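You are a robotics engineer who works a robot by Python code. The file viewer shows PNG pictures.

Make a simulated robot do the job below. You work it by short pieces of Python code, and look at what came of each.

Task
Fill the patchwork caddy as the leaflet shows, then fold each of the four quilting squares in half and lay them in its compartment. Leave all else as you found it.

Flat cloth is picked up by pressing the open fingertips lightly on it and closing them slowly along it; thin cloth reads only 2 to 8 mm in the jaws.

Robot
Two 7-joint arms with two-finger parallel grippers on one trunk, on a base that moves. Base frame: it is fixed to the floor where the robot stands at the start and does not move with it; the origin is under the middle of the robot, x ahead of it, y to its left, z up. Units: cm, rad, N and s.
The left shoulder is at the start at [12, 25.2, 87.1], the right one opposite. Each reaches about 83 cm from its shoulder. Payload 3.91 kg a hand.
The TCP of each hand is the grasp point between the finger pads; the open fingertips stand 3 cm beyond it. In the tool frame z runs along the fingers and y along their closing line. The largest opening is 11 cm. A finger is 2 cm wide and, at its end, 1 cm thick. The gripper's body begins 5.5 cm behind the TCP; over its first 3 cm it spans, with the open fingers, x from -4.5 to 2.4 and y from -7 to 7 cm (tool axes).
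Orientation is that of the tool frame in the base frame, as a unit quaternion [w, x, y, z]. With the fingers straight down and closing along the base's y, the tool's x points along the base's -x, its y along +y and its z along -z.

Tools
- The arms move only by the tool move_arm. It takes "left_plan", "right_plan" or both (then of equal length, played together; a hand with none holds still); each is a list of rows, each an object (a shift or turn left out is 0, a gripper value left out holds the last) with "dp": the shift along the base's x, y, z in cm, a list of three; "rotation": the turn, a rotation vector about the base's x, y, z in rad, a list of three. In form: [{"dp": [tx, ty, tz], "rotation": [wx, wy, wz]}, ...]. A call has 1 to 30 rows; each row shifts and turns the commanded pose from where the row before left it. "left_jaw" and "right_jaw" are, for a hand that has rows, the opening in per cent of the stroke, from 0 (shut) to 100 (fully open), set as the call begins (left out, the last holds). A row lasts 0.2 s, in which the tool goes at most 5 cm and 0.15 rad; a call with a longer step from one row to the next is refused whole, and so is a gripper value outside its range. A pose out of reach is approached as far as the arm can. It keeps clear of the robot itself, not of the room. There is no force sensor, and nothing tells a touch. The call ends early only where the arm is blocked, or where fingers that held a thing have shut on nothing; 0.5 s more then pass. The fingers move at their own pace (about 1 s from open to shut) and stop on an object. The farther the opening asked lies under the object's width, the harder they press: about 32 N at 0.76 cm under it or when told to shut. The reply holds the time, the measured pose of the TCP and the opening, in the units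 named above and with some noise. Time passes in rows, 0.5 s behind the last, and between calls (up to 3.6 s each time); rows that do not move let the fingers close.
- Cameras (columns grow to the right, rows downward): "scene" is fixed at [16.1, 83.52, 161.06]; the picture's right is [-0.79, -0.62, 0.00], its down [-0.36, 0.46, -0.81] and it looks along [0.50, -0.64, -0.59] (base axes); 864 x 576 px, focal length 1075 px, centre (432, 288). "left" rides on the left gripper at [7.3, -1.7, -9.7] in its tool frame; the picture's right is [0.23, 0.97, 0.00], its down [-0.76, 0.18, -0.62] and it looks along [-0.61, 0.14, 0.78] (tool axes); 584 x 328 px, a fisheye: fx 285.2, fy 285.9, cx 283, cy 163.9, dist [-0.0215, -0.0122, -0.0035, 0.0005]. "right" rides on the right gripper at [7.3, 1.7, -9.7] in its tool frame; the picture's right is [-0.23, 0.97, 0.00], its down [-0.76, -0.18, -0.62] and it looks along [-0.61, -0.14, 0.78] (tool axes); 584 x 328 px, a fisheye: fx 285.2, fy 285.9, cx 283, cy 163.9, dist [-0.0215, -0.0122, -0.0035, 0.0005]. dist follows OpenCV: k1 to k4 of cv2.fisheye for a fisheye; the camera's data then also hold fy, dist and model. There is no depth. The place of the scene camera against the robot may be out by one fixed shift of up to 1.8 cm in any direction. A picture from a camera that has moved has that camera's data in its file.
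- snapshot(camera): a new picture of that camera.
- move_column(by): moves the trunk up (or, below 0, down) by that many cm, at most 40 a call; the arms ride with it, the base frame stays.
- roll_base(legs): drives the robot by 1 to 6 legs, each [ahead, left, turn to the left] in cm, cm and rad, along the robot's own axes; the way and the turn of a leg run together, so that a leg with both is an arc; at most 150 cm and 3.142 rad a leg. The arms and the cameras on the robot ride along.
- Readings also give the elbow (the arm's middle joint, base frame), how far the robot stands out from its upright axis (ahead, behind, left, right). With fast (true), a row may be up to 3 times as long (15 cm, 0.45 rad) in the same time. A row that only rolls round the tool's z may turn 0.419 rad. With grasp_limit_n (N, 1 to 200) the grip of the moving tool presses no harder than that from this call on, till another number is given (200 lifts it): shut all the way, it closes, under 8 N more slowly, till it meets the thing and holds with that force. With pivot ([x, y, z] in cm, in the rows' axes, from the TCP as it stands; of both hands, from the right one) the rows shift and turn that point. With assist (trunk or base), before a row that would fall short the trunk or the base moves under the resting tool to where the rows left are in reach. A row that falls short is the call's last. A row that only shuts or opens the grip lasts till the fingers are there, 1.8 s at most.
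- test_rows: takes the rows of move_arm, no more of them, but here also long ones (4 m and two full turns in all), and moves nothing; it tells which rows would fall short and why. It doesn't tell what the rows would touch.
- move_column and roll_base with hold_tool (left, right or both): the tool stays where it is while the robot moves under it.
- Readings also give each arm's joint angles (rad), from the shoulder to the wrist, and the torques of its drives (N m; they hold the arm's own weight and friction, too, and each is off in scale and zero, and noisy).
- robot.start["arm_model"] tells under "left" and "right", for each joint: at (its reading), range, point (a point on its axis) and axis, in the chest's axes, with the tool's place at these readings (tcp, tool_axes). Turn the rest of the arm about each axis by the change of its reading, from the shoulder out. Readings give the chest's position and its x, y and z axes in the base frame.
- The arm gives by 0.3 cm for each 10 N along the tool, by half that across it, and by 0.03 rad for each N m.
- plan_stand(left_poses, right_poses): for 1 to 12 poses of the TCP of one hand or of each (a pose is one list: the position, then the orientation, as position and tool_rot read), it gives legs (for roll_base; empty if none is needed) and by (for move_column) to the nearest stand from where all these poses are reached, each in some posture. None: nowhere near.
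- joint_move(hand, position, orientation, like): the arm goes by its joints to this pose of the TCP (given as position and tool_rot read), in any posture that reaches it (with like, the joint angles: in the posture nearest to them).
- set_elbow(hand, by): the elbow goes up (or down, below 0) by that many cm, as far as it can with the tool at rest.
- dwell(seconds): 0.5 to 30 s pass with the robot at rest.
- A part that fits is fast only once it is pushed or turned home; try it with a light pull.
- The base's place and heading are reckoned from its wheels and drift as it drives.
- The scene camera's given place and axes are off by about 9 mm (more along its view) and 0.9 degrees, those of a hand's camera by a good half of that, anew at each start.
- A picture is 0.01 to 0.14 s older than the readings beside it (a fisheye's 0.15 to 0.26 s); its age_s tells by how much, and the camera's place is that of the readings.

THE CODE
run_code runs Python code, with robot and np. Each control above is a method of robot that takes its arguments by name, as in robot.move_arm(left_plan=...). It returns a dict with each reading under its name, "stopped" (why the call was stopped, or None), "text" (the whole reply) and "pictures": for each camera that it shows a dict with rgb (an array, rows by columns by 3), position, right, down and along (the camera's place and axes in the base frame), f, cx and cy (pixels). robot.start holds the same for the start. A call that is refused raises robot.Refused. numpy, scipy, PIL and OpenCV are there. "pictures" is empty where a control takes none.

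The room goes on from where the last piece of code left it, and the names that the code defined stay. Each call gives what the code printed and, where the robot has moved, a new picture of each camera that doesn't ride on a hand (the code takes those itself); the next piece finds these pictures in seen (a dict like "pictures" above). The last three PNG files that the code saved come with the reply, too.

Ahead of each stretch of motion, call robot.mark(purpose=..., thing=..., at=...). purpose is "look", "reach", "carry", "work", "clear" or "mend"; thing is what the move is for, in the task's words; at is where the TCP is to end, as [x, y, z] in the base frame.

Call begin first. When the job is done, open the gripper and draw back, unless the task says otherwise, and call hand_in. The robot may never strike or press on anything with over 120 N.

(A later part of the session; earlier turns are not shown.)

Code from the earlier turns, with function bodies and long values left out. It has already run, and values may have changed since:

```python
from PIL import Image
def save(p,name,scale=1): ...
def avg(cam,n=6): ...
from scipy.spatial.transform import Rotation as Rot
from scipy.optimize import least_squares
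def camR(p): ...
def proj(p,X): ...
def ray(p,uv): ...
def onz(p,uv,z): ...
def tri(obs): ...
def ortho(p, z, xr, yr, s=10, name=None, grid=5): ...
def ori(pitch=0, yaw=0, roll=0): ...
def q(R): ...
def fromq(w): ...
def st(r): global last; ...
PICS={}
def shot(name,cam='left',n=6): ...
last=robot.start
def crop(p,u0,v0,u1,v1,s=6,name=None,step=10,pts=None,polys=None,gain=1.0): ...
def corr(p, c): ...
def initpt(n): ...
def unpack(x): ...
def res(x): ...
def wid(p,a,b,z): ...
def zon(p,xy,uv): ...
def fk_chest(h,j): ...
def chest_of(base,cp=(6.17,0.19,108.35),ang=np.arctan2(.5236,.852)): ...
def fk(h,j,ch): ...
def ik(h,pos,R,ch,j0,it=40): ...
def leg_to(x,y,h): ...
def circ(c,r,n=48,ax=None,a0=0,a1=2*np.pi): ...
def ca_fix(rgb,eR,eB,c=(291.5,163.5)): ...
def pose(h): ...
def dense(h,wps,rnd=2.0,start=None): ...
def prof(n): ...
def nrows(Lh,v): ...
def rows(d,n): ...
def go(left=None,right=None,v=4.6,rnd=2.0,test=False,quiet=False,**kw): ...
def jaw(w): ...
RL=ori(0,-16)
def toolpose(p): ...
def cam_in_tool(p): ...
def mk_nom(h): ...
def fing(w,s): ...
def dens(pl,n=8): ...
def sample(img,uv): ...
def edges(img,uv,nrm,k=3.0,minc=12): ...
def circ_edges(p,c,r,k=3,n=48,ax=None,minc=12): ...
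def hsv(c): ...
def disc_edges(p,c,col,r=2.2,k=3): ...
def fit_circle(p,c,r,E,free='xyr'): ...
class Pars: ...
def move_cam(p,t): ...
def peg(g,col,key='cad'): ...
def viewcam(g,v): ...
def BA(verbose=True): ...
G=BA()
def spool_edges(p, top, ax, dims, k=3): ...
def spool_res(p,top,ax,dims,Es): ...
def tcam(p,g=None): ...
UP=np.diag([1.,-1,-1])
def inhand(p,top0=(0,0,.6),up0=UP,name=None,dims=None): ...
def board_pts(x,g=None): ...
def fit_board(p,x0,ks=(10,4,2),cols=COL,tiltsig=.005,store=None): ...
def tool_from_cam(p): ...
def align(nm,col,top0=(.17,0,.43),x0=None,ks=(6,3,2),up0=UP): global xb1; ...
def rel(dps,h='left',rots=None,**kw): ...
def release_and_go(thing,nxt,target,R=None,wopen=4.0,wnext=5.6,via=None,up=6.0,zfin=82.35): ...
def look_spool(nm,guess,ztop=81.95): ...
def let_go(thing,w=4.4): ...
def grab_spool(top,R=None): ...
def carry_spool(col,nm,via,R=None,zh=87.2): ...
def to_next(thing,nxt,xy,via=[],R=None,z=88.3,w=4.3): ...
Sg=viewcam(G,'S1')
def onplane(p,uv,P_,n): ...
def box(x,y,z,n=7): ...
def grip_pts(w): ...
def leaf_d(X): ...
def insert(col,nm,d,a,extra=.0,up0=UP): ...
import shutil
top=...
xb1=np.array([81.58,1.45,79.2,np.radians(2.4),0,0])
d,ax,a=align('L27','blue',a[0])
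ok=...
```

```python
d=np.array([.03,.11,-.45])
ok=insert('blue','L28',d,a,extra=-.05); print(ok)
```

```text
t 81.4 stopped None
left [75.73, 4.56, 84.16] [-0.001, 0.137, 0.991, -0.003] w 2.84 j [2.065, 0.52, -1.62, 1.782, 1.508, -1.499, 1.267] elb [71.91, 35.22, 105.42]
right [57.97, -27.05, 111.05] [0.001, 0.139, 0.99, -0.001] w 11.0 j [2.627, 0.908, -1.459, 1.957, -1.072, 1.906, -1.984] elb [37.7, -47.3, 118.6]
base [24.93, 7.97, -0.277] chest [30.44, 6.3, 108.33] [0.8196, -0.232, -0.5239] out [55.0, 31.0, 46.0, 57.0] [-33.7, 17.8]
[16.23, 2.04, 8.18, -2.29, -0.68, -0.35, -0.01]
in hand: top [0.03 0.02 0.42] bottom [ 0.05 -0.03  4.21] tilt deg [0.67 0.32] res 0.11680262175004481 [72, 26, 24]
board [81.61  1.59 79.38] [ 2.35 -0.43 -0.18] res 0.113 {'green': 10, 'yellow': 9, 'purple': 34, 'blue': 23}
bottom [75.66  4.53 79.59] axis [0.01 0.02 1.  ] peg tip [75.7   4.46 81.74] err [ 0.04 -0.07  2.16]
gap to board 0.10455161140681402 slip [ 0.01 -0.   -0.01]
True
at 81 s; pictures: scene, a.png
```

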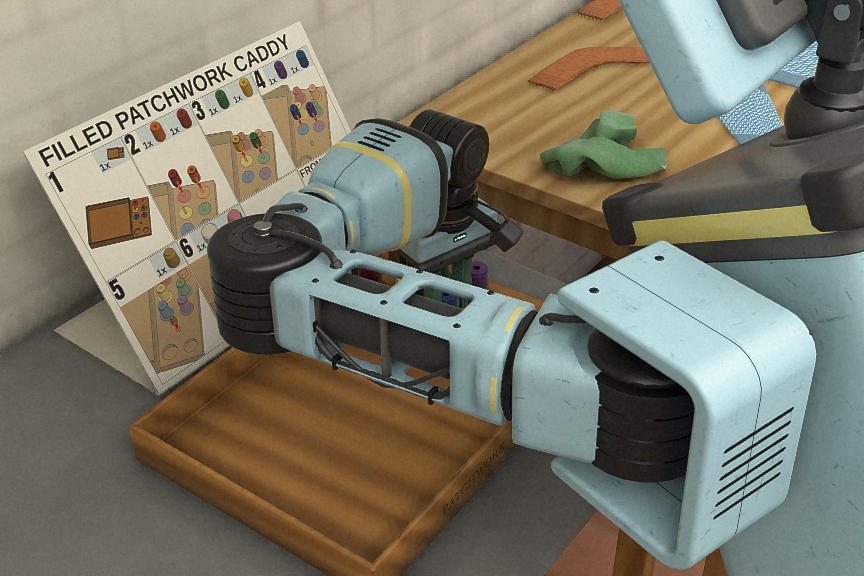

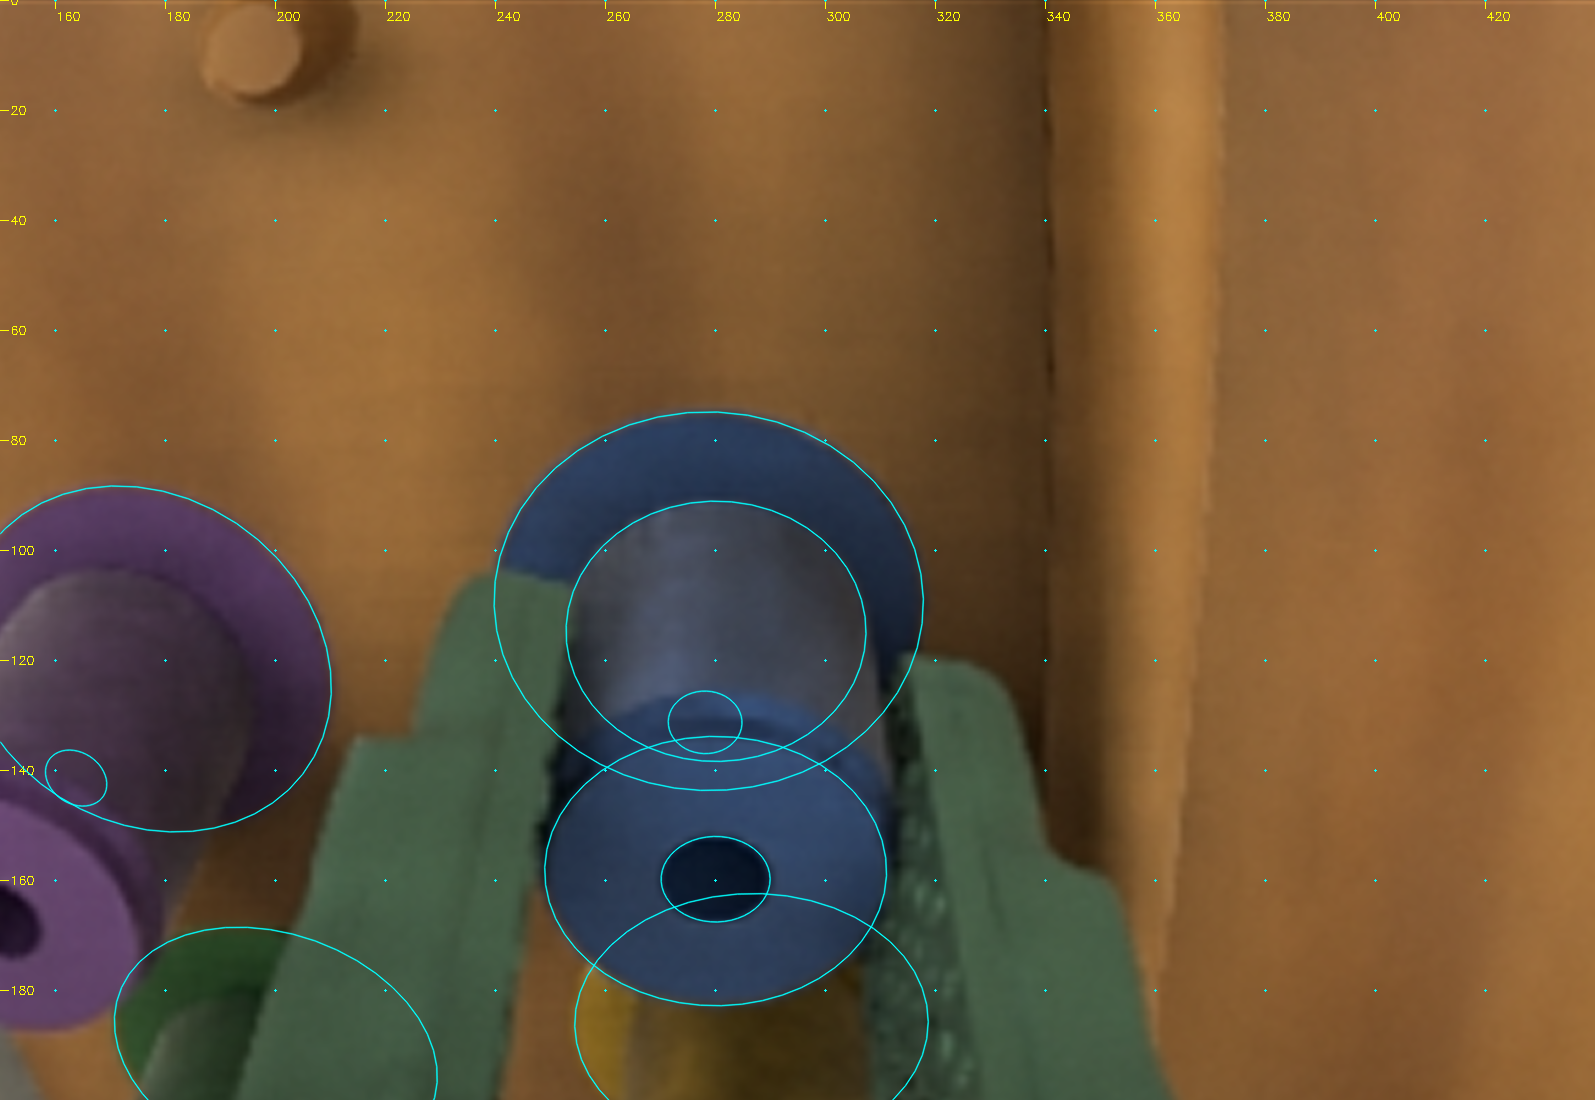

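```python
let_go('blue spool',4.2)
p0,R0_=pose('left')
robot.mark(purpose='reach',thing='thimble',at=[57.7,53.3,81.2])
w=[(p0+[0,0,6.5],R0_),((70,35,90.5),RL),((59,52,89),RL),((57.7,53.3,85.5),RL)]
if 'every row' in go(left=w,rnd=1.6,test=True):
    go(left=w,rnd=1.6)
    p=shot('L29')
    ims=[crop(p,250,55,315,130,9,step=5,gain=1.3)]
    ims.append(crop(PICS['L10'],145,105,210,180,9,step=5,gain=1.3)); ims.append(crop(PICS['L25'],100,0,165,75,9,step=5,gain=1.3))
    Image.fromarray(np.hstack(ims)).save('a.png')
```

```text
t 82.2 stopped None
left [75.83, 4.62, 84.26] [-0.001, 0.138, 0.99, 0.0] w 4.23 j [2.068, 0.517, -1.621, 1.778, 1.511, -1.506, 1.265] elb [72.0, 35.21, 105.5]
right [58.0, -27.03, 111.01] [0.001, 0.139, 0.99, -0.001] w 11.0 j [2.627, 0.908, -1.459, 1.957, -1.072, 1.906, -1.984] elb [37.7, -47.3, 118.6]
base [24.93, 7.98, -0.277] chest [30.46, 6.31, 108.33] [0.8194, -0.232, -0.5241] out [55.0, 31.0, 46.0, 57.0] [-33.7, 17.8]
16 rows: every row is in reach
t 85.8 stopped None
left [57.69, 53.28, 85.51] [0.002, 0.138, 0.99, 0.001] w 4.23 j [2.149, 2.269, -1.7, 2.365, 1.477, -1.508, 0.098] elb [27.99, 61.7, 106.62]
right [57.99, -27.04, 111.01] [0.001, 0.139, 0.99, -0.001] w 11.0 j [2.618, 0.909, -1.464, 1.963, -1.077, 1.899, -1.986] elb [37.6, -47.29, 118.8]
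base [24.93, 7.97, -0.277] chest [30.42, 6.32, 108.63] [0.8212, -0.2326, -0.5211] out [46.0, 31.0, 60.0, 57.0] [-33.7, 17.8]
at 86 s; pictures: scene, a.png
```

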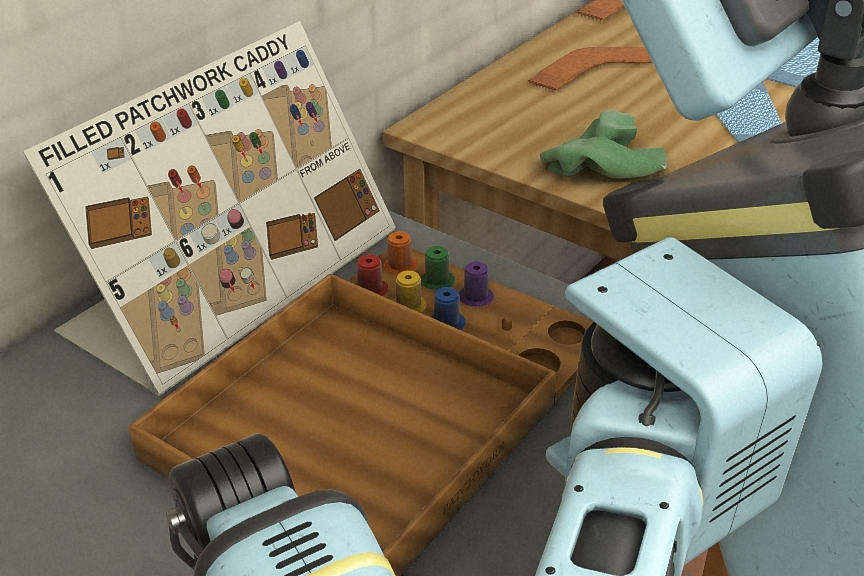

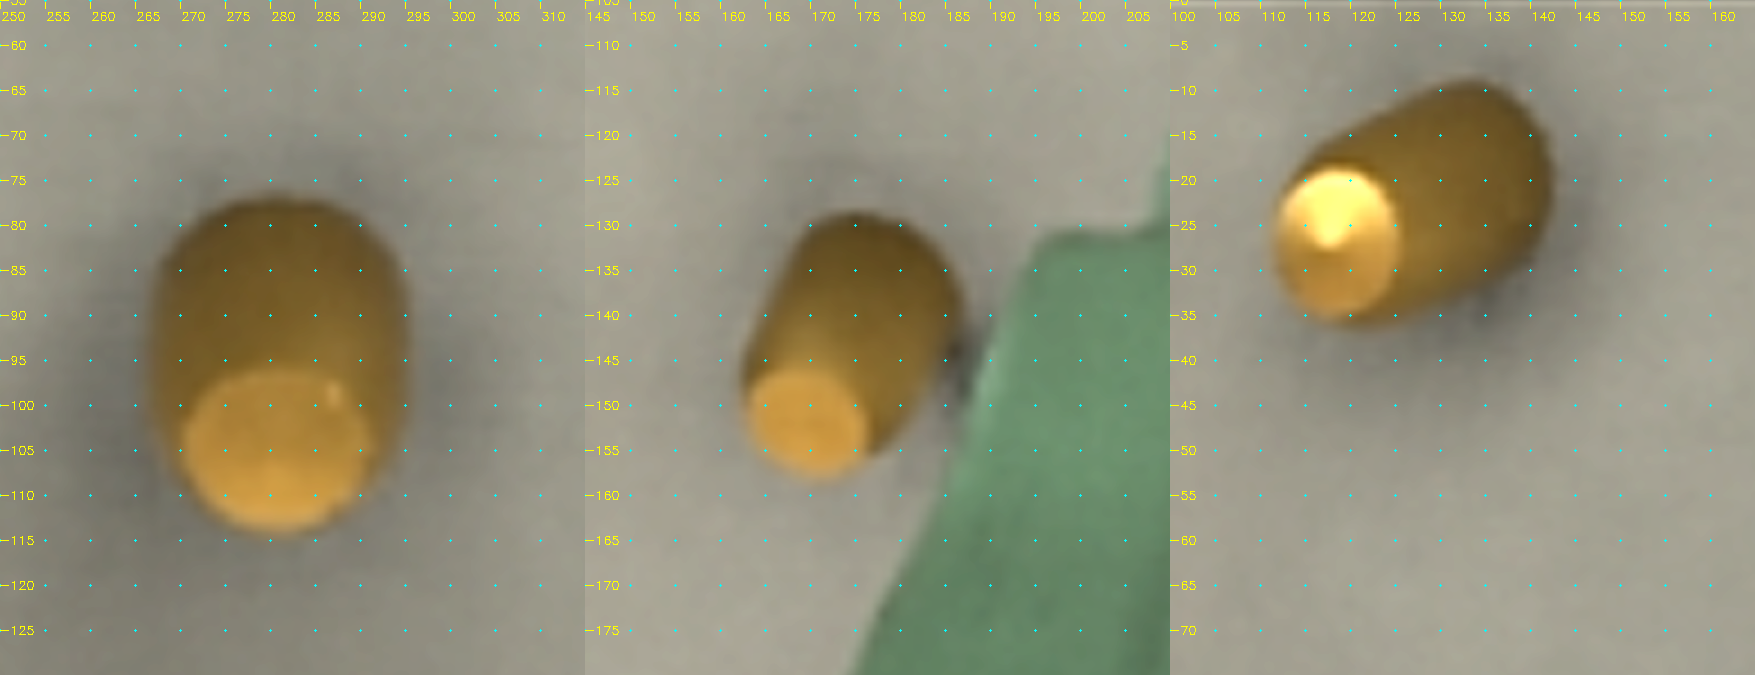

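```python
def cone_edges(c,base,ax,dims,k=2.5,full=True):
    rt,rb,h=dims; out=[]; tc=c['position']-base; tc=tc-ax[:,2]*(tc@ax[:,2]); tc/=np.linalg.norm(tc)
    for dz,r,sel,wh in [(h,rt,(lambda v:v>-2) if full else (lambda v:v<-.1),0),(0,rb,lambda v:v>.25,1)]:
        E=circ_edges(c,base+ax[:,2]*dz,r,k,n=60,ax=ax,minc=6); E['ok']&=sel(E['u']@tc); E['ul']=E['u']@ax; E['wh']=wh; out.append(E)
    return out
def cone_res(c,base,ax,dims,Es):
    return np.concatenate([((proj(c,base+ax[:,2]*(dims[2] if E['wh']==0 else 0)+dims[E['wh']]*E['ul'][E['ok']]@ax.T)-E['e'][E['ok']])*E['n'][E['ok']]).sum(1) for E in Es])
def cone_polys(c,base,ax,dims): return [proj(c,circ(base,dims[1],ax=ax)),proj(c,circ(base+ax[:,2]*dims[2],dims[0],ax=ax))]
def fit_cone(views,dims,I=np.eye(3),ks=(3,2,2),freedims=True):
    # views: (cam, top pixel, table z)
    dims=np.array(dims,float); bs=[onz(c,np.array(uv,float),z+dims[2])-[0,0,dims[2]] for c,uv,z in views]
    for k in ks:
        Ess=[cone_edges(v[0],b,I,dims,k) for v,b in zip(views,bs)]
        def f(x):
            return np.concatenate([cone_res(v[0],np.r_[x[3+2*i:5+2*i],v[2]],I,x[:3],Es)/.4 for i,(v,Es) in enumerate(zip(views,Ess))]+[(x[:3]-dims)/(1 if freedims else .001)])
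        s=least_squares(f,np.r_[dims,np.ravel([b[:2] for b in bs])],loss='cauchy'); dims=s.x[:3]; bs=[np.r_[s.x[3+2*i:5+2*i],v[2]] for i,v in enumerate(views)]
    print('dims',dims.round(3).tolist(),'bases',bs,'res',np.median(np.abs(s.fun))*.4); return dims,bs
cs=[corr(PICS[n],G['left']) for n in ['L29','L10','L25']]
THD,bs=fit_cone([(cs[0],(280.7,105.2),77.85),(cs[1],(169.8,152.3),77.77),(cs[2],(118.5,26.8),77.87)],[.6,.92,2.2])
ims=[crop(PICS[n],*b,9,step=5,gain=1.3,polys=cone_polys(c,b_,np.eye(3),THD)) for n,b,c,b_ in zip(['L29','L10','L25'],[(250,55,315,130),(145,105,210,180),(100,0,165,75)],cs,bs)]
Image.fromarray(np.hstack(ims)).save('a.png')
S=shot('S29','scene')
Image.fromarray(np.hstack([crop(PICS['L28'],170,0,235,45,12,step=5,gain=1.3),crop(S,490,305,535,350,12,step=5,gain=1.3)])).save('b.png')
```

```text
dims [0.591, 0.935, 2.072] bases [array([57.7 , 53.33, 77.85]), array([57.55, 53.62, 77.77]), array([57.82, 53.38, 77.87])] res 0.09092402810973613
at 86 s; pictures: a.png, b.png
```

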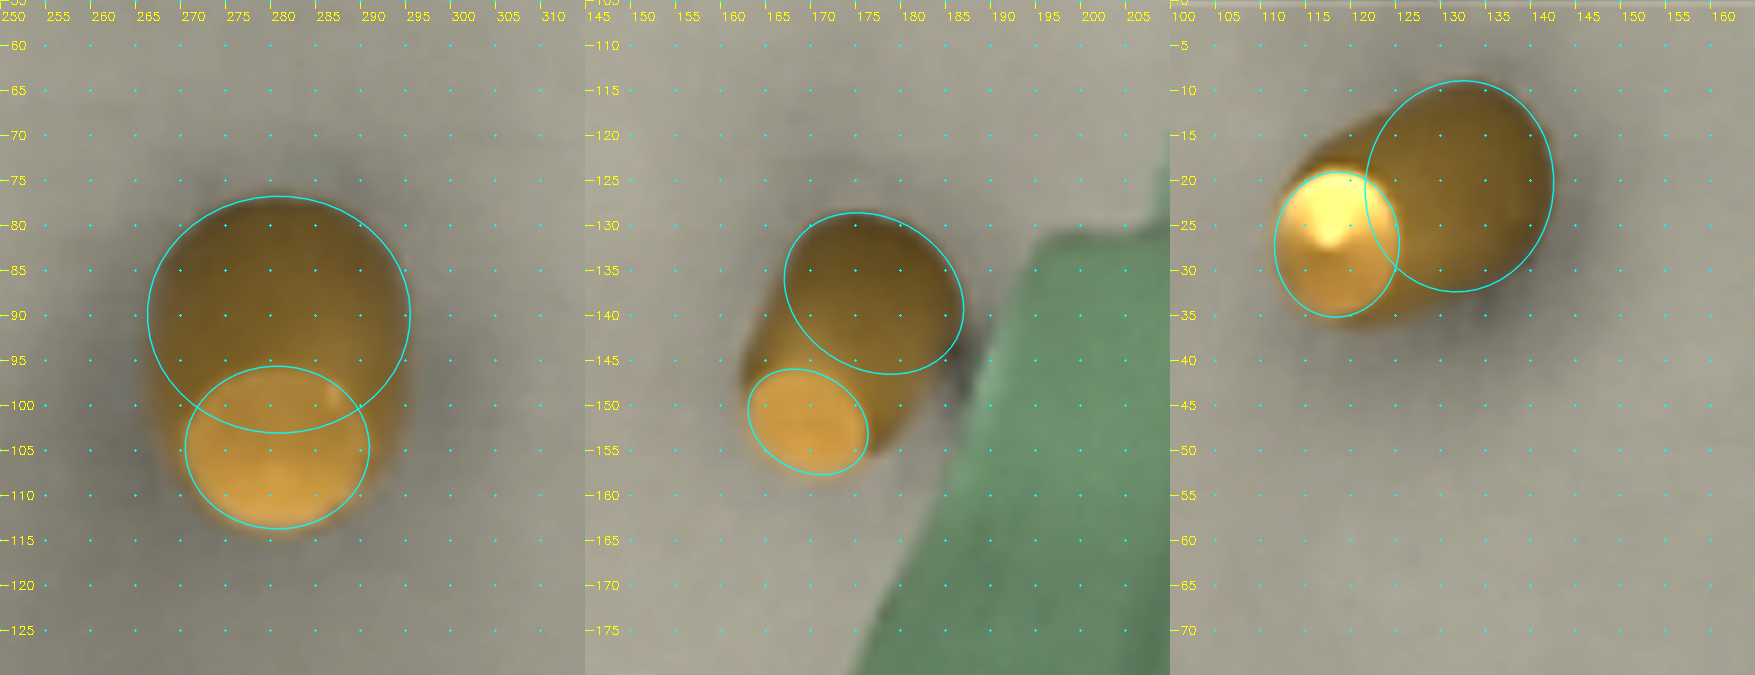

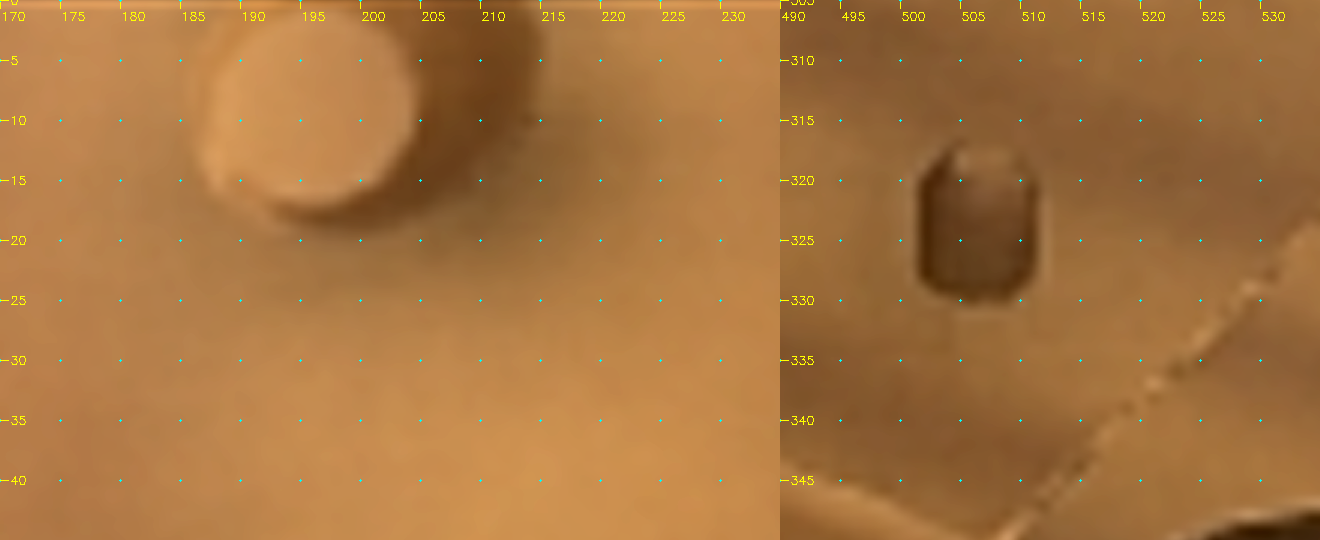

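```python
xb28=xb1.copy(); c28=corr(PICS['L28'],G['left']); Rb=board_pts(xb28)[1]
def to_board(X,x): return (X-x[:3])@board_pts(x)[1]
def from_board(Xb,x): return x[:3]+board_pts(x)[1]@np.array(Xb)
xbS=np.r_[G['cad'][:2],G['zb'],G['cad'][2],0,0]
for h in [1.1,1.2,1.3]:
    print(h,to_board(onplane(c28,(195.7,8.3),xb28[:3]+Rb[:,2]*h,Rb[:,2]),xb28),to_board(onz(Sg,np.array([506.7,318.7]),G['zb'][0]+h),xbS))
print('base S',to_board(onz(Sg,np.array([506.5,327.1]),G['zb'][0]),xbS), 'pw',to_board(G['pw'],xbS))
b=bs[0]
go(left=[((b[0],b[1],84),RL),((b[0],b[1],81.3),RL)],v=2.5,rnd=.5,left_jaw=jaw(3.4))
p1=shot('L30')
r=robot.move_arm(left_plan=[{}],left_jaw=0,grasp_limit_n=9); st(r)
p2=shot('L31')
Image.fromarray(np.hstack([crop(p,235,85,325,175,8,step=5,gain=1.3) for p in [p1,p2]])).save('a.png')
```

```text
1.1 [-12.16  -0.08   1.1 ] [-12.08  -0.16   1.1 ]
1.2 [-12.16  -0.05   1.2 ] [-12.14  -0.05   1.2 ]
1.3 [-12.17  -0.02   1.3 ] [-12.21   0.05   1.3 ]
base S [-12.21   0.01   0.  ] pw [-18.58  -3.31  -0.  ]
t 86.6 stopped None
left [57.69, 53.36, 81.26] [-0.001, 0.138, 0.99, -0.002] w 3.43 j [2.135, 2.246, -1.838, 2.332, 1.391, -1.393, 0.101] elb [28.69, 61.89, 106.3]
right [58.01, -27.03, 111.05] [0.001, 0.139, 0.99, -0.001] w 11.0 j [2.625, 0.908, -1.461, 1.958, -1.073, 1.904, -1.984] elb [37.69, -47.31, 118.58]
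base [24.93, 7.97, -0.277] chest [30.45, 6.33, 108.39] [0.8198, -0.2322, -0.5235] out [46.0, 31.0, 60.0, 57.0] [-33.7, 17.8]
t 88.2 stopped None
left [57.67, 53.37, 81.28] [-0.001, 0.138, 0.99, -0.002] w 1.68 j [2.133, 2.246, -1.838, 2.334, 1.391, -1.391, 0.101] elb [28.69, 61.89, 106.3]
right [58.0, -27.04, 111.01] [0.001, 0.139, 0.99, -0.001] w 11.0 j [2.625, 0.908, -1.461, 1.958, -1.073, 1.904, -1.986] elb [37.69, -47.31, 118.58]
base [24.93, 7.97, -0.277] chest [30.44, 6.32, 108.39] [0.8198, -0.2321, -0.5234] out [46.0, 31.0, 60.0, 57.0] [-33.7, 17.8]
at 88 s; pictures: scene, a.png
```

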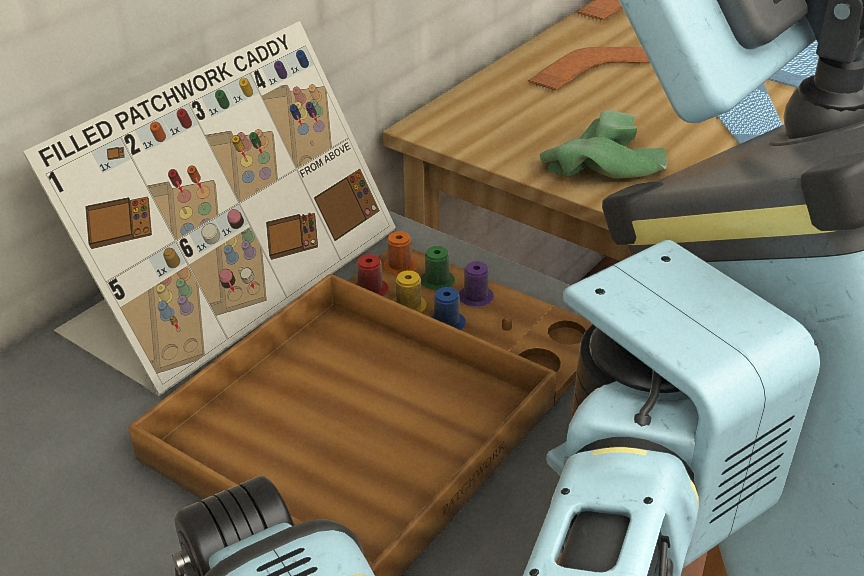

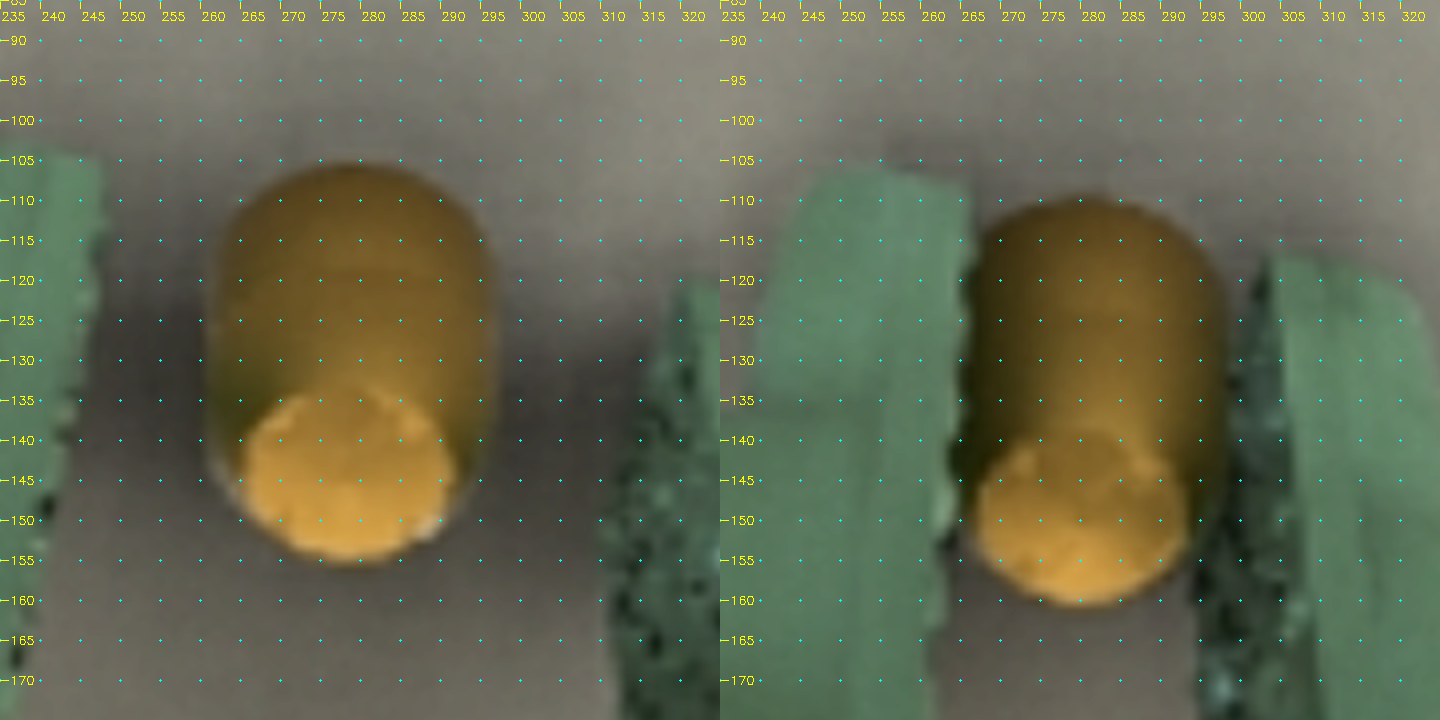

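```python
def cone_inhand(p,base0,dims,up0=UP,zsig=.3,tsig=.06,ks=(6,3,2),full=True):
    c=tcam(p); x=np.r_[base0,0,0]; AX=lambda x:Rot.from_rotvec([x[3],x[4],0]).as_matrix()@up0
    for k in ks:
        Es=cone_edges(c,x[:3],AX(x),dims,k,full)
        s=least_squares(lambda x:np.r_[cone_res(c,x[:3],AX(x),dims,Es)/.4,x[3:5]/tsig,(x[2]-base0[2])/zsig],x,loss='cauchy'); x=s.x
    print('in hand: base',x[:3],'tilt',np.degrees(x[3:]),'res',round(np.median(np.abs(s.fun))*.4,3),[int(E['ok'].sum()) for E in Es])
    return x[:3],AX(x),cone_polys(c,x[:3],AX(x),dims)
a1=cone_inhand(p1,(0,0,3.42),THD); a2=cone_inhand(p2,(-.2,0,3.42),THD); a3=cone_inhand(p2,(-.2,0,3.42),THD,zsig=.01)
Image.fromarray(np.hstack([crop(p,235,85,325,175,6.5,step=5,gain=1.3,polys=a[2]) for p,a in [(p1,a1),(p2,a2),(p2,a3)]])).save('a.png')
```

```text
in hand: base [ 0.1  -0.08  3.47] tilt [-0.32 -0.69] res 0.15 [58, 25]
in hand: base [0.01 0.02 3.23] tilt [ 0.02 -0.17] res 0.157 [58, 24]
in hand: base [0.01 0.02 3.24] tilt [ 0.02 -0.13] res 0.166 [58, 24]
at 88 s; pictures: a.png
```

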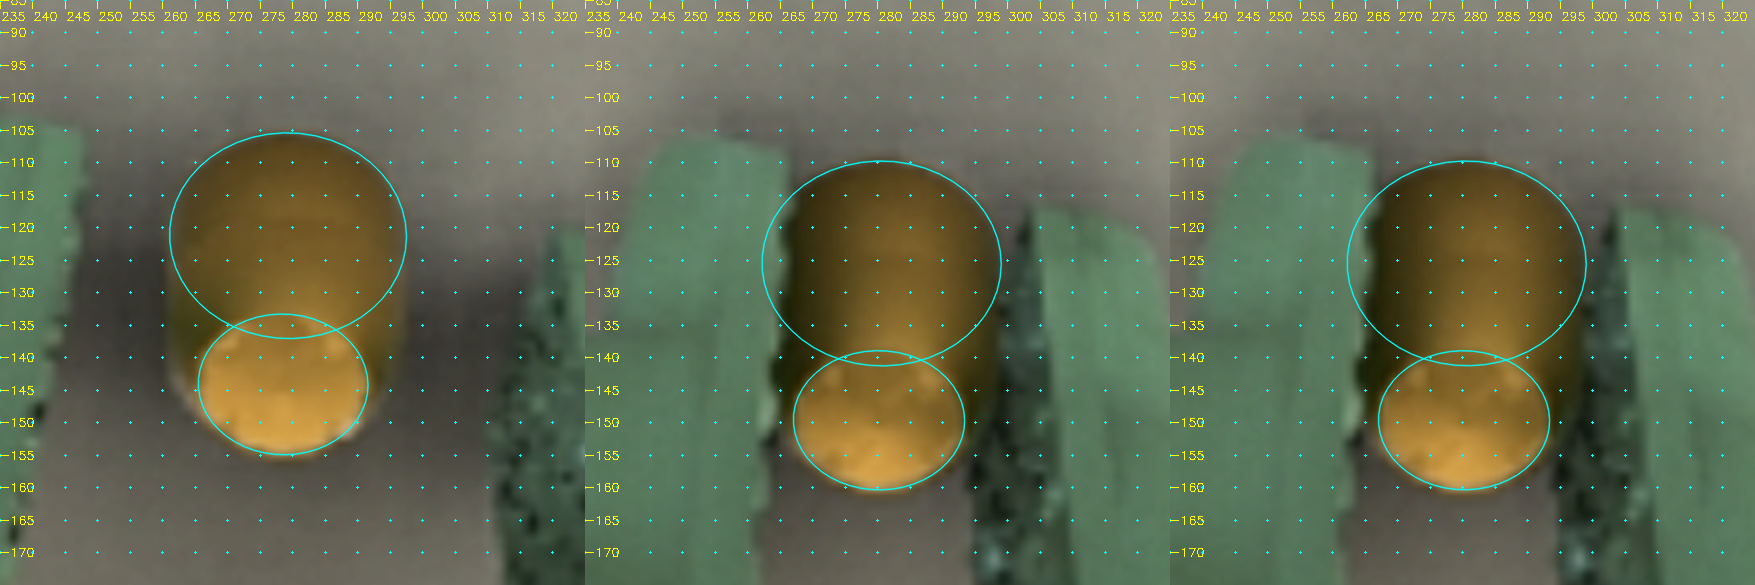

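```python
POST=np.array([-12.18,-.02,0]); xb1=np.array([81.58,1.5,79.3,np.radians(2.38),0,0])
pb=from_board(POST,xb1); tp=pb+[0,0,1.25+.8]-RL.apply([-.04,.01,3.33]); print(pb,tp)
robot.mark(purpose='carry',thing='thimble',at=[tp[0],tp[1],82.7])
p0,_=pose('left'); w=[(p0+[.5,-.5,7.5],RL),((69,34,89),RL),(tp+[0,1,4.2],RL),(tp,RL)]
if 'every row' in go(left=w,rnd=1.6,test=True):
    go(left=w,rnd=1.6)
    p=shot('L32'); a=cone_inhand(p,(0,0,3.3),THD)
    x,pts,Rb,polys=fit_board(p,xb1,ks=(6,3,2),cols=['purple','blue','green','yellow'])
    c=corr(p,G['left']); pb=from_board(POST,x)
    polys=polys+a[2]+[proj(c,circ(pb,.6)),proj(c,circ(pb+[0,0,1.25],.42))]
    crop(p,160,0,440,200,5.5,'a.png',polys=polys,step=20,gain=1.2)
    t,R_=tool_from_cam(p); print('base',t+R_.apply(a[0]),'post',pb)
```

```text
[69.41  0.97 79.3 ] [69.37  0.98 84.68]
17 rows: every row is in reach
t 92.1 stopped None
left [69.39, 0.89, 84.75] [-0.002, 0.14, 0.99, 0.0] w 1.67 j [2.072, 0.408, -1.627, 1.89, 1.506, -1.513, 1.478] elb [72.3, 31.6, 105.7]
right [57.99, -27.05, 111.01] [0.001, 0.139, 0.99, -0.001] w 11.0 j [2.621, 0.909, -1.463, 1.96, -1.075, 1.902, -1.986] elb [37.69, -47.3, 118.71]
base [24.93, 7.97, -0.277] chest [30.42, 6.33, 108.49] [0.8205, -0.2323, -0.5223] out [50.0, 31.0, 42.0, 57.0] [-33.7, 17.8]
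in hand: base [-0.02  0.11  3.27] tilt [-2.45 -0.6 ] res 0.203 [59, 24]
board [81.55  1.6  79.44] [ 2.38 -0.22  0.08] res 0.102 {'purple': 14, 'blue': 14, 'green': 12}
base [69.44  1.02 81.47] post [69.38  1.08 79.46]
at 92 s; pictures: scene, a.png
```

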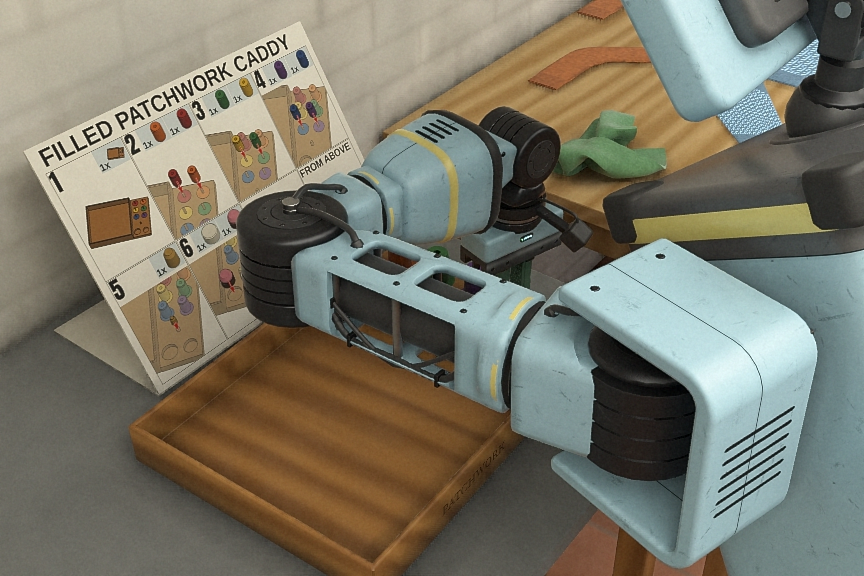

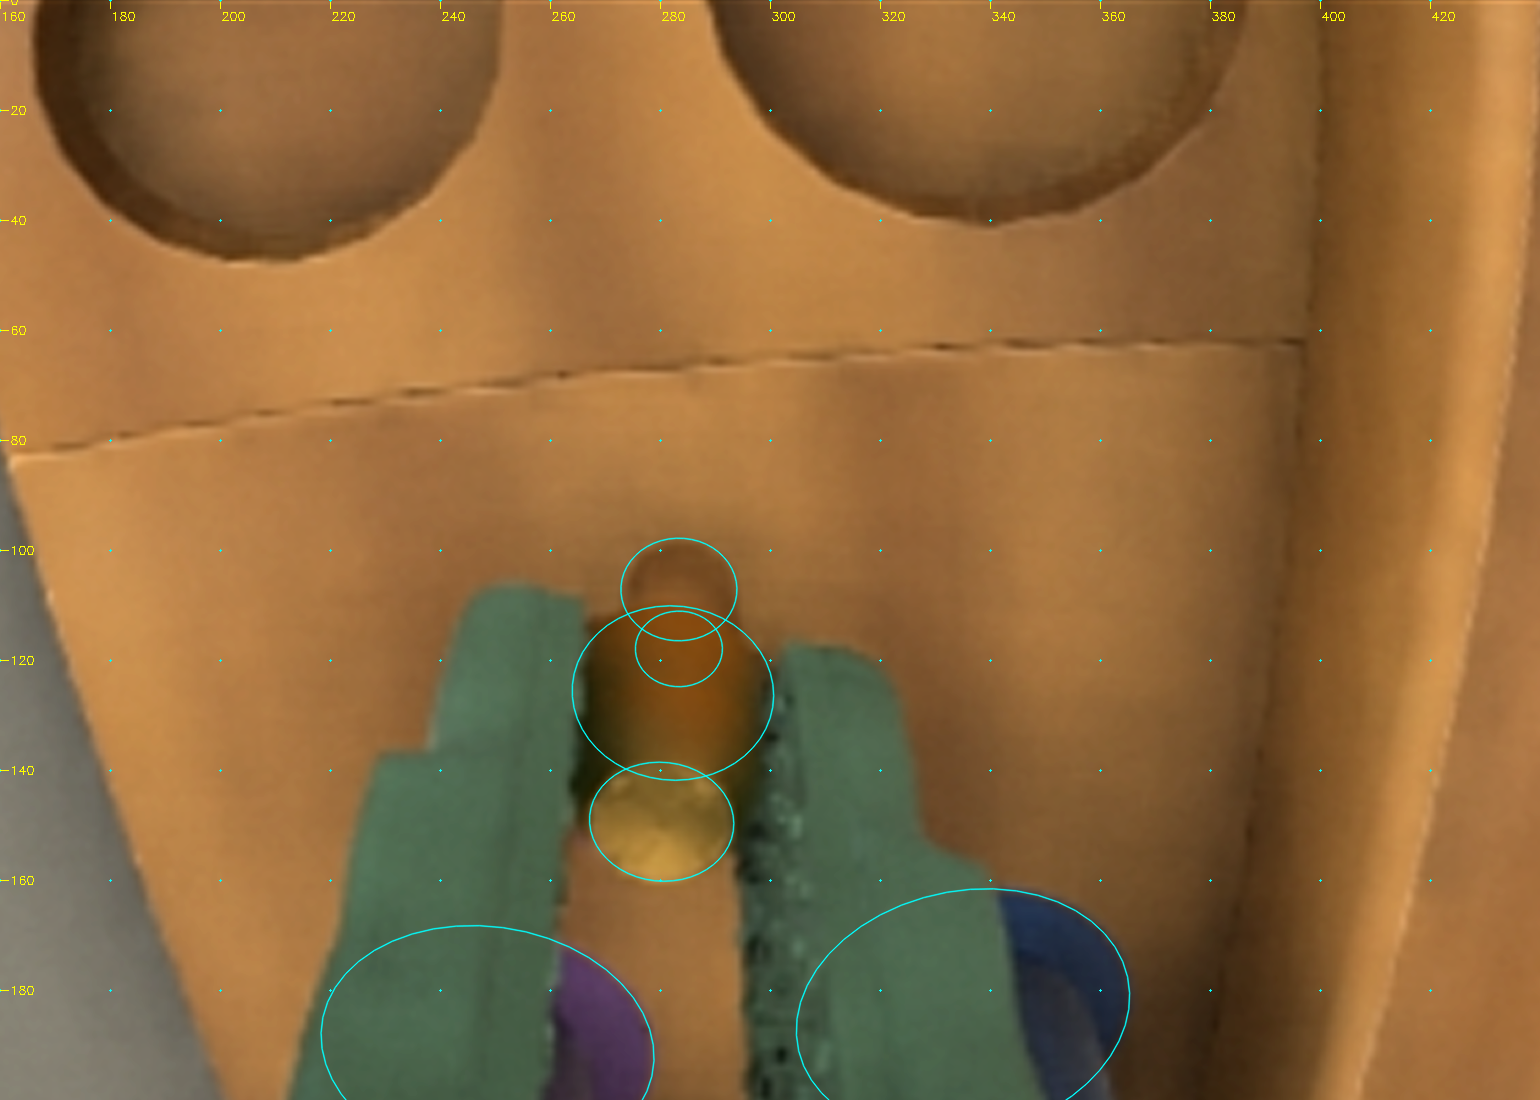

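```python
rel([[-.02,.2,-.3],[0,0,-.3],[0,0,-.4],[0,0,-.5],[0,0,-.4]]); print(last['left_joint torques'])
p=shot('L33'); a=cone_inhand(p,(0,0,3.3),THD)
x,pts,Rb,polys=fit_board(p,x,ks=(6,3,2),cols=['purple','blue','green','yellow'])
c=corr(p,G['left']); pb=from_board(POST,x)
polys=polys+a[2]+[proj(c,circ(pb,.6))]
crop(p,160,0,440,220,5.5,'a.png',polys=polys,step=20,gain=1.2)
t,R_=tool_from_cam(p); print('base',t+R_.apply(a[0]),'post',pb)
```

```text
t 93.4 stopped None
left [69.38, 1.12, 82.85] [-0.002, 0.14, 0.99, -0.001] w 1.67 j [2.039, 0.414, -1.646, 1.887, 1.468, -1.491, 1.475] elb [72.18, 31.69, 104.6]
right [58.0, -27.03, 111.02] [0.001, 0.139, 0.99, -0.001] w 11.0 j [2.621, 0.909, -1.463, 1.96, -1.075, 1.902, -1.986] elb [37.69, -47.3, 118.71]
base [24.93, 7.97, -0.277] chest [30.42, 6.35, 108.48] [0.8205, -0.2323, -0.5224] out [50.0, 31.0, 42.0, 57.0] [-33.7, 17.8]
[16.32, 0.67, 9.04, -0.77, -0.22, -0.01, 0.02]
in hand: base [0.02 0.02 3.21] tilt [-0.09 -0.65] res 0.138 [60, 21]
board [81.54  1.64 79.17] [ 2.58 -0.04 -0.03] res 0.067 {'purple': 14, 'blue': 13}
base [69.36  1.14 79.64] post [69.37  1.07 79.16]
at 93 s; pictures: scene, a.png
```

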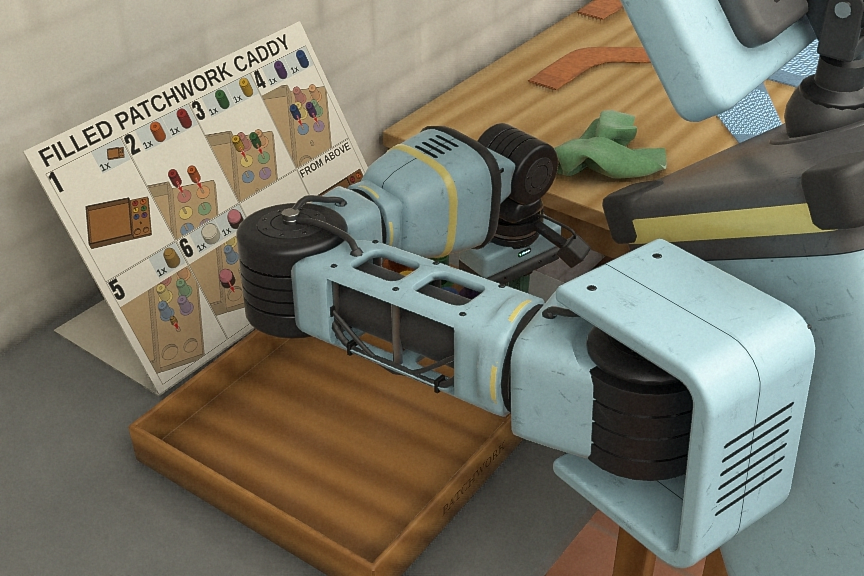

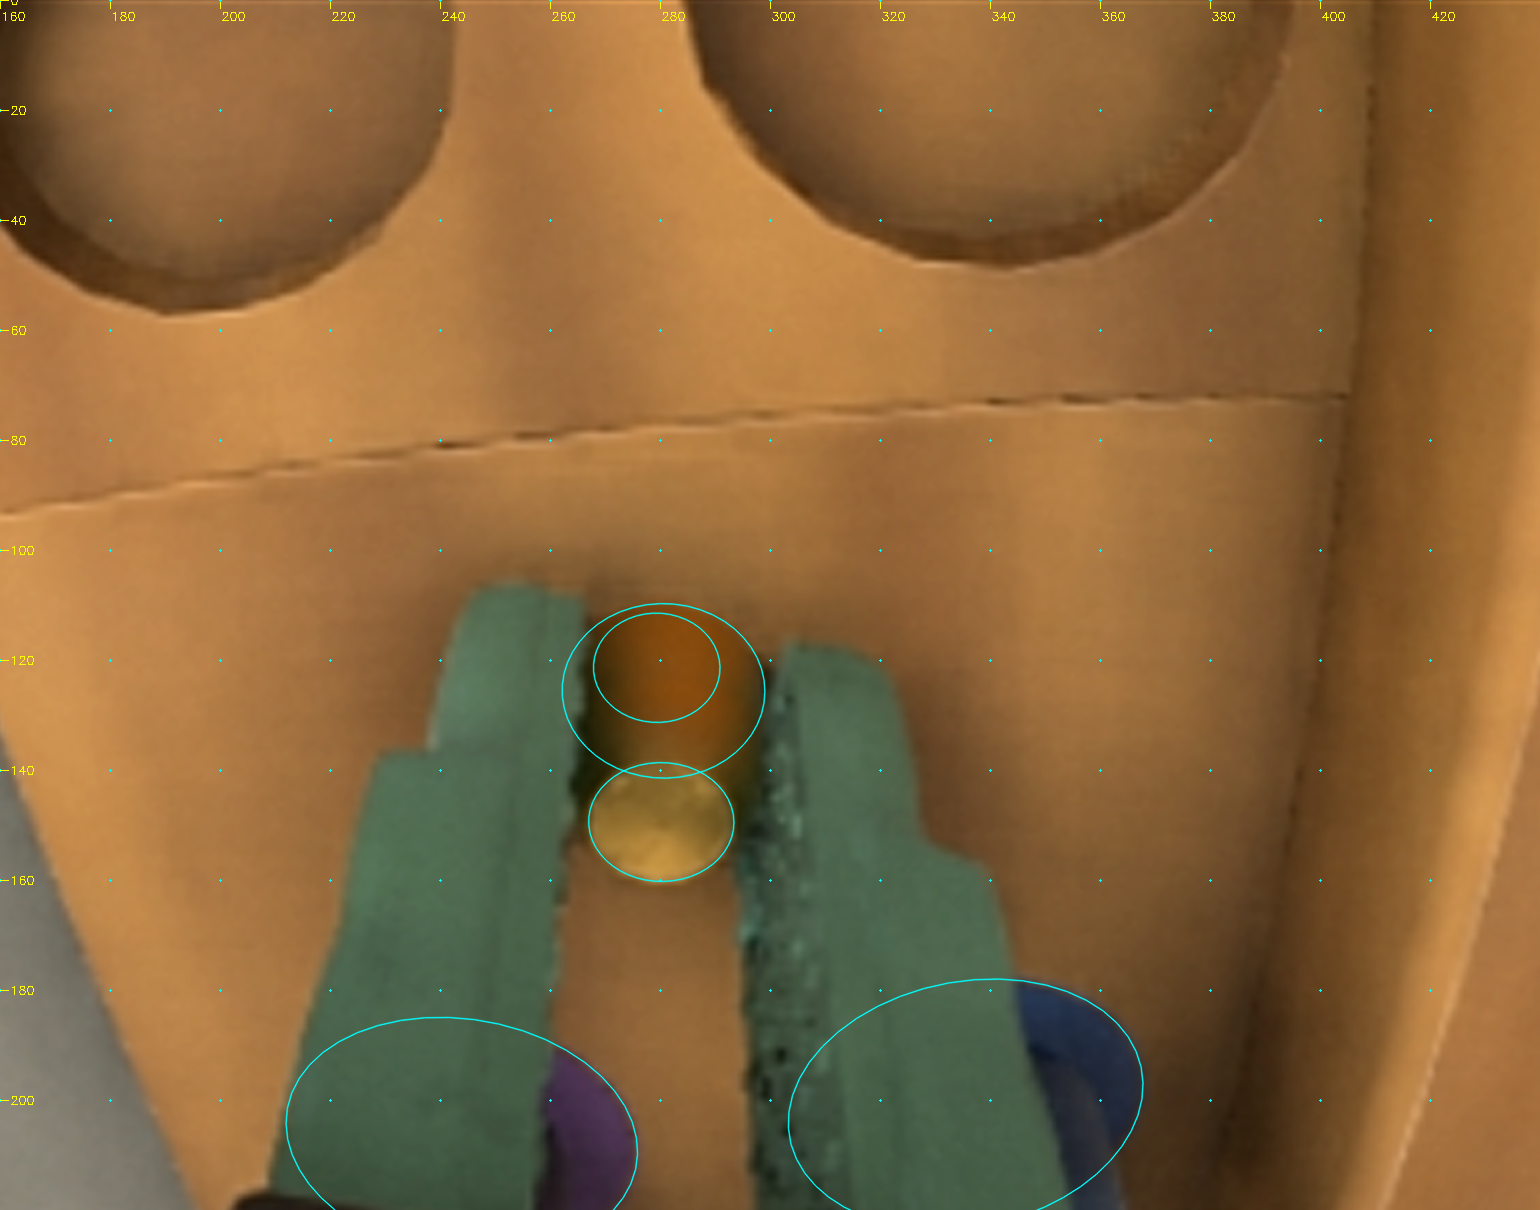

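```python
rel([[0,0,-.3]]); print(last['left_joint torques'])
let_go('thimble',3.4)
p=shot('L34'); a=cone_inhand(p,(0,0,3.4),THD)
c13=corr(PICS['L13'],G['left']); c25=corr(PICS['L25'],G['left'])
WD,wb=fit_cone([(c13,(383.5,66.5),77.68)],[2.0,2.0,2.0],ks=(4,3,2))
PD,pk=fit_cone([(c13,(488,53),77.68),(c25,(255.5,177),77.87)],[2.1,2.25,2.5],ks=(4,3,2))
ims=[crop(PICS['L13'],340,5,525,105,8,polys=cone_polys(c13,wb[0],np.eye(3),WD)+cone_polys(c13,pk[0],np.eye(3),PD)),
     np.hstack([crop(PICS['L25'],205,120,305,220,8,polys=cone_polys(c25,pk[1],np.eye(3),PD),gain=1.3),crop(p,240,90,325,190,8,polys=a[2],gain=1.3)])]
Image.fromarray(np.vstack(ims)).save('a.png')
# pockets
c32=corr(PICS['L32'],G['left']); x32=np.array([81.55,1.6,79.4,np.radians(2.38),0,0]); polys=[]
for nm,b0,r0 in [('white',(-18.58,-3.3,0),2.19),('pink',(-18.58,3.25,0),2.5)]:
    cc=from_board(b0,x32)
    for k in [5,3,2]:
        E=circ_edges(c32,cc,r0,k,n=72,minc=6); cc,r0,rms,n=fit_circle(c32,cc,r0,E)
    print(nm,to_board(cc,x32),r0,rms,n); polys+=[proj(c32,circ(cc,r0)),proj(c32,circ(cc-[0,0,.9],r0))]
crop(PICS['L32'],155,0,410,70,6,'b.png',polys=polys,gain=1.2)
```

```text
t 93.8 stopped None
left [69.39, 1.12, 82.84] [-0.001, 0.14, 0.99, -0.001] w 1.67 j [2.037, 0.414, -1.646, 1.887, 1.466, -1.491, 1.475] elb [72.18, 31.69, 104.6]
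right [57.96, -27.01, 111.04] [0.001, 0.139, 0.99, -0.001] w 11.0 j [2.621, 0.909, -1.463, 1.96, -1.075, 1.902, -1.986] elb [37.69, -47.3, 118.71]
base [24.93, 7.98, -0.277] chest [30.38, 6.37, 108.49] [0.8207, -0.2324, -0.5219] out [50.0, 31.0, 42.0, 57.0] [-33.7, 17.8]
[13.46, 0.75, 7.25, -1.01, -0.17, 0.28, -0.04]
t 94.5 stopped None
left [69.37, 1.1, 82.74] [0.002, 0.14, 0.99, 0.002] w 3.37 j [2.037, 0.41, -1.649, 1.89, 1.459, -1.494, 1.482] elb [72.21, 31.61, 104.59]
right [57.99, -27.03, 111.02] [0.001, 0.139, 0.99, -0.001] w 11.0 j [2.621, 0.909, -1.463, 1.96, -1.075, 1.902, -1.986] elb [37.69, -47.3, 118.71]
base [24.93, 7.97, -0.277] chest [30.42, 6.35, 108.48] [0.8205, -0.2324, -0.5223] out [50.0, 31.0, 42.0, 57.0] [-33.7, 17.8]
in hand: base [0.04 0.   3.07] tilt [ 0.93 -0.14] res 0.125 [60, 25]
dims [2.118, 2.117, 1.789] bases [array([73.21, 53.03, 77.68])] res 0.12521076212718166
dims [2.225, 2.368, 2.229] bases [array([71.01, 61.55, 77.68]), array([71.1 , 61.71, 77.87])] res 0.14557343499045436
white [-18.43  -3.32   0.  ] 2.2596349744781734 0.14229480783350168 39
pink [-18.41   3.28   0.  ] 2.5118867895500046 0.19417125667139712 33
at 95 s; pictures: scene, a.png, b.png
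```

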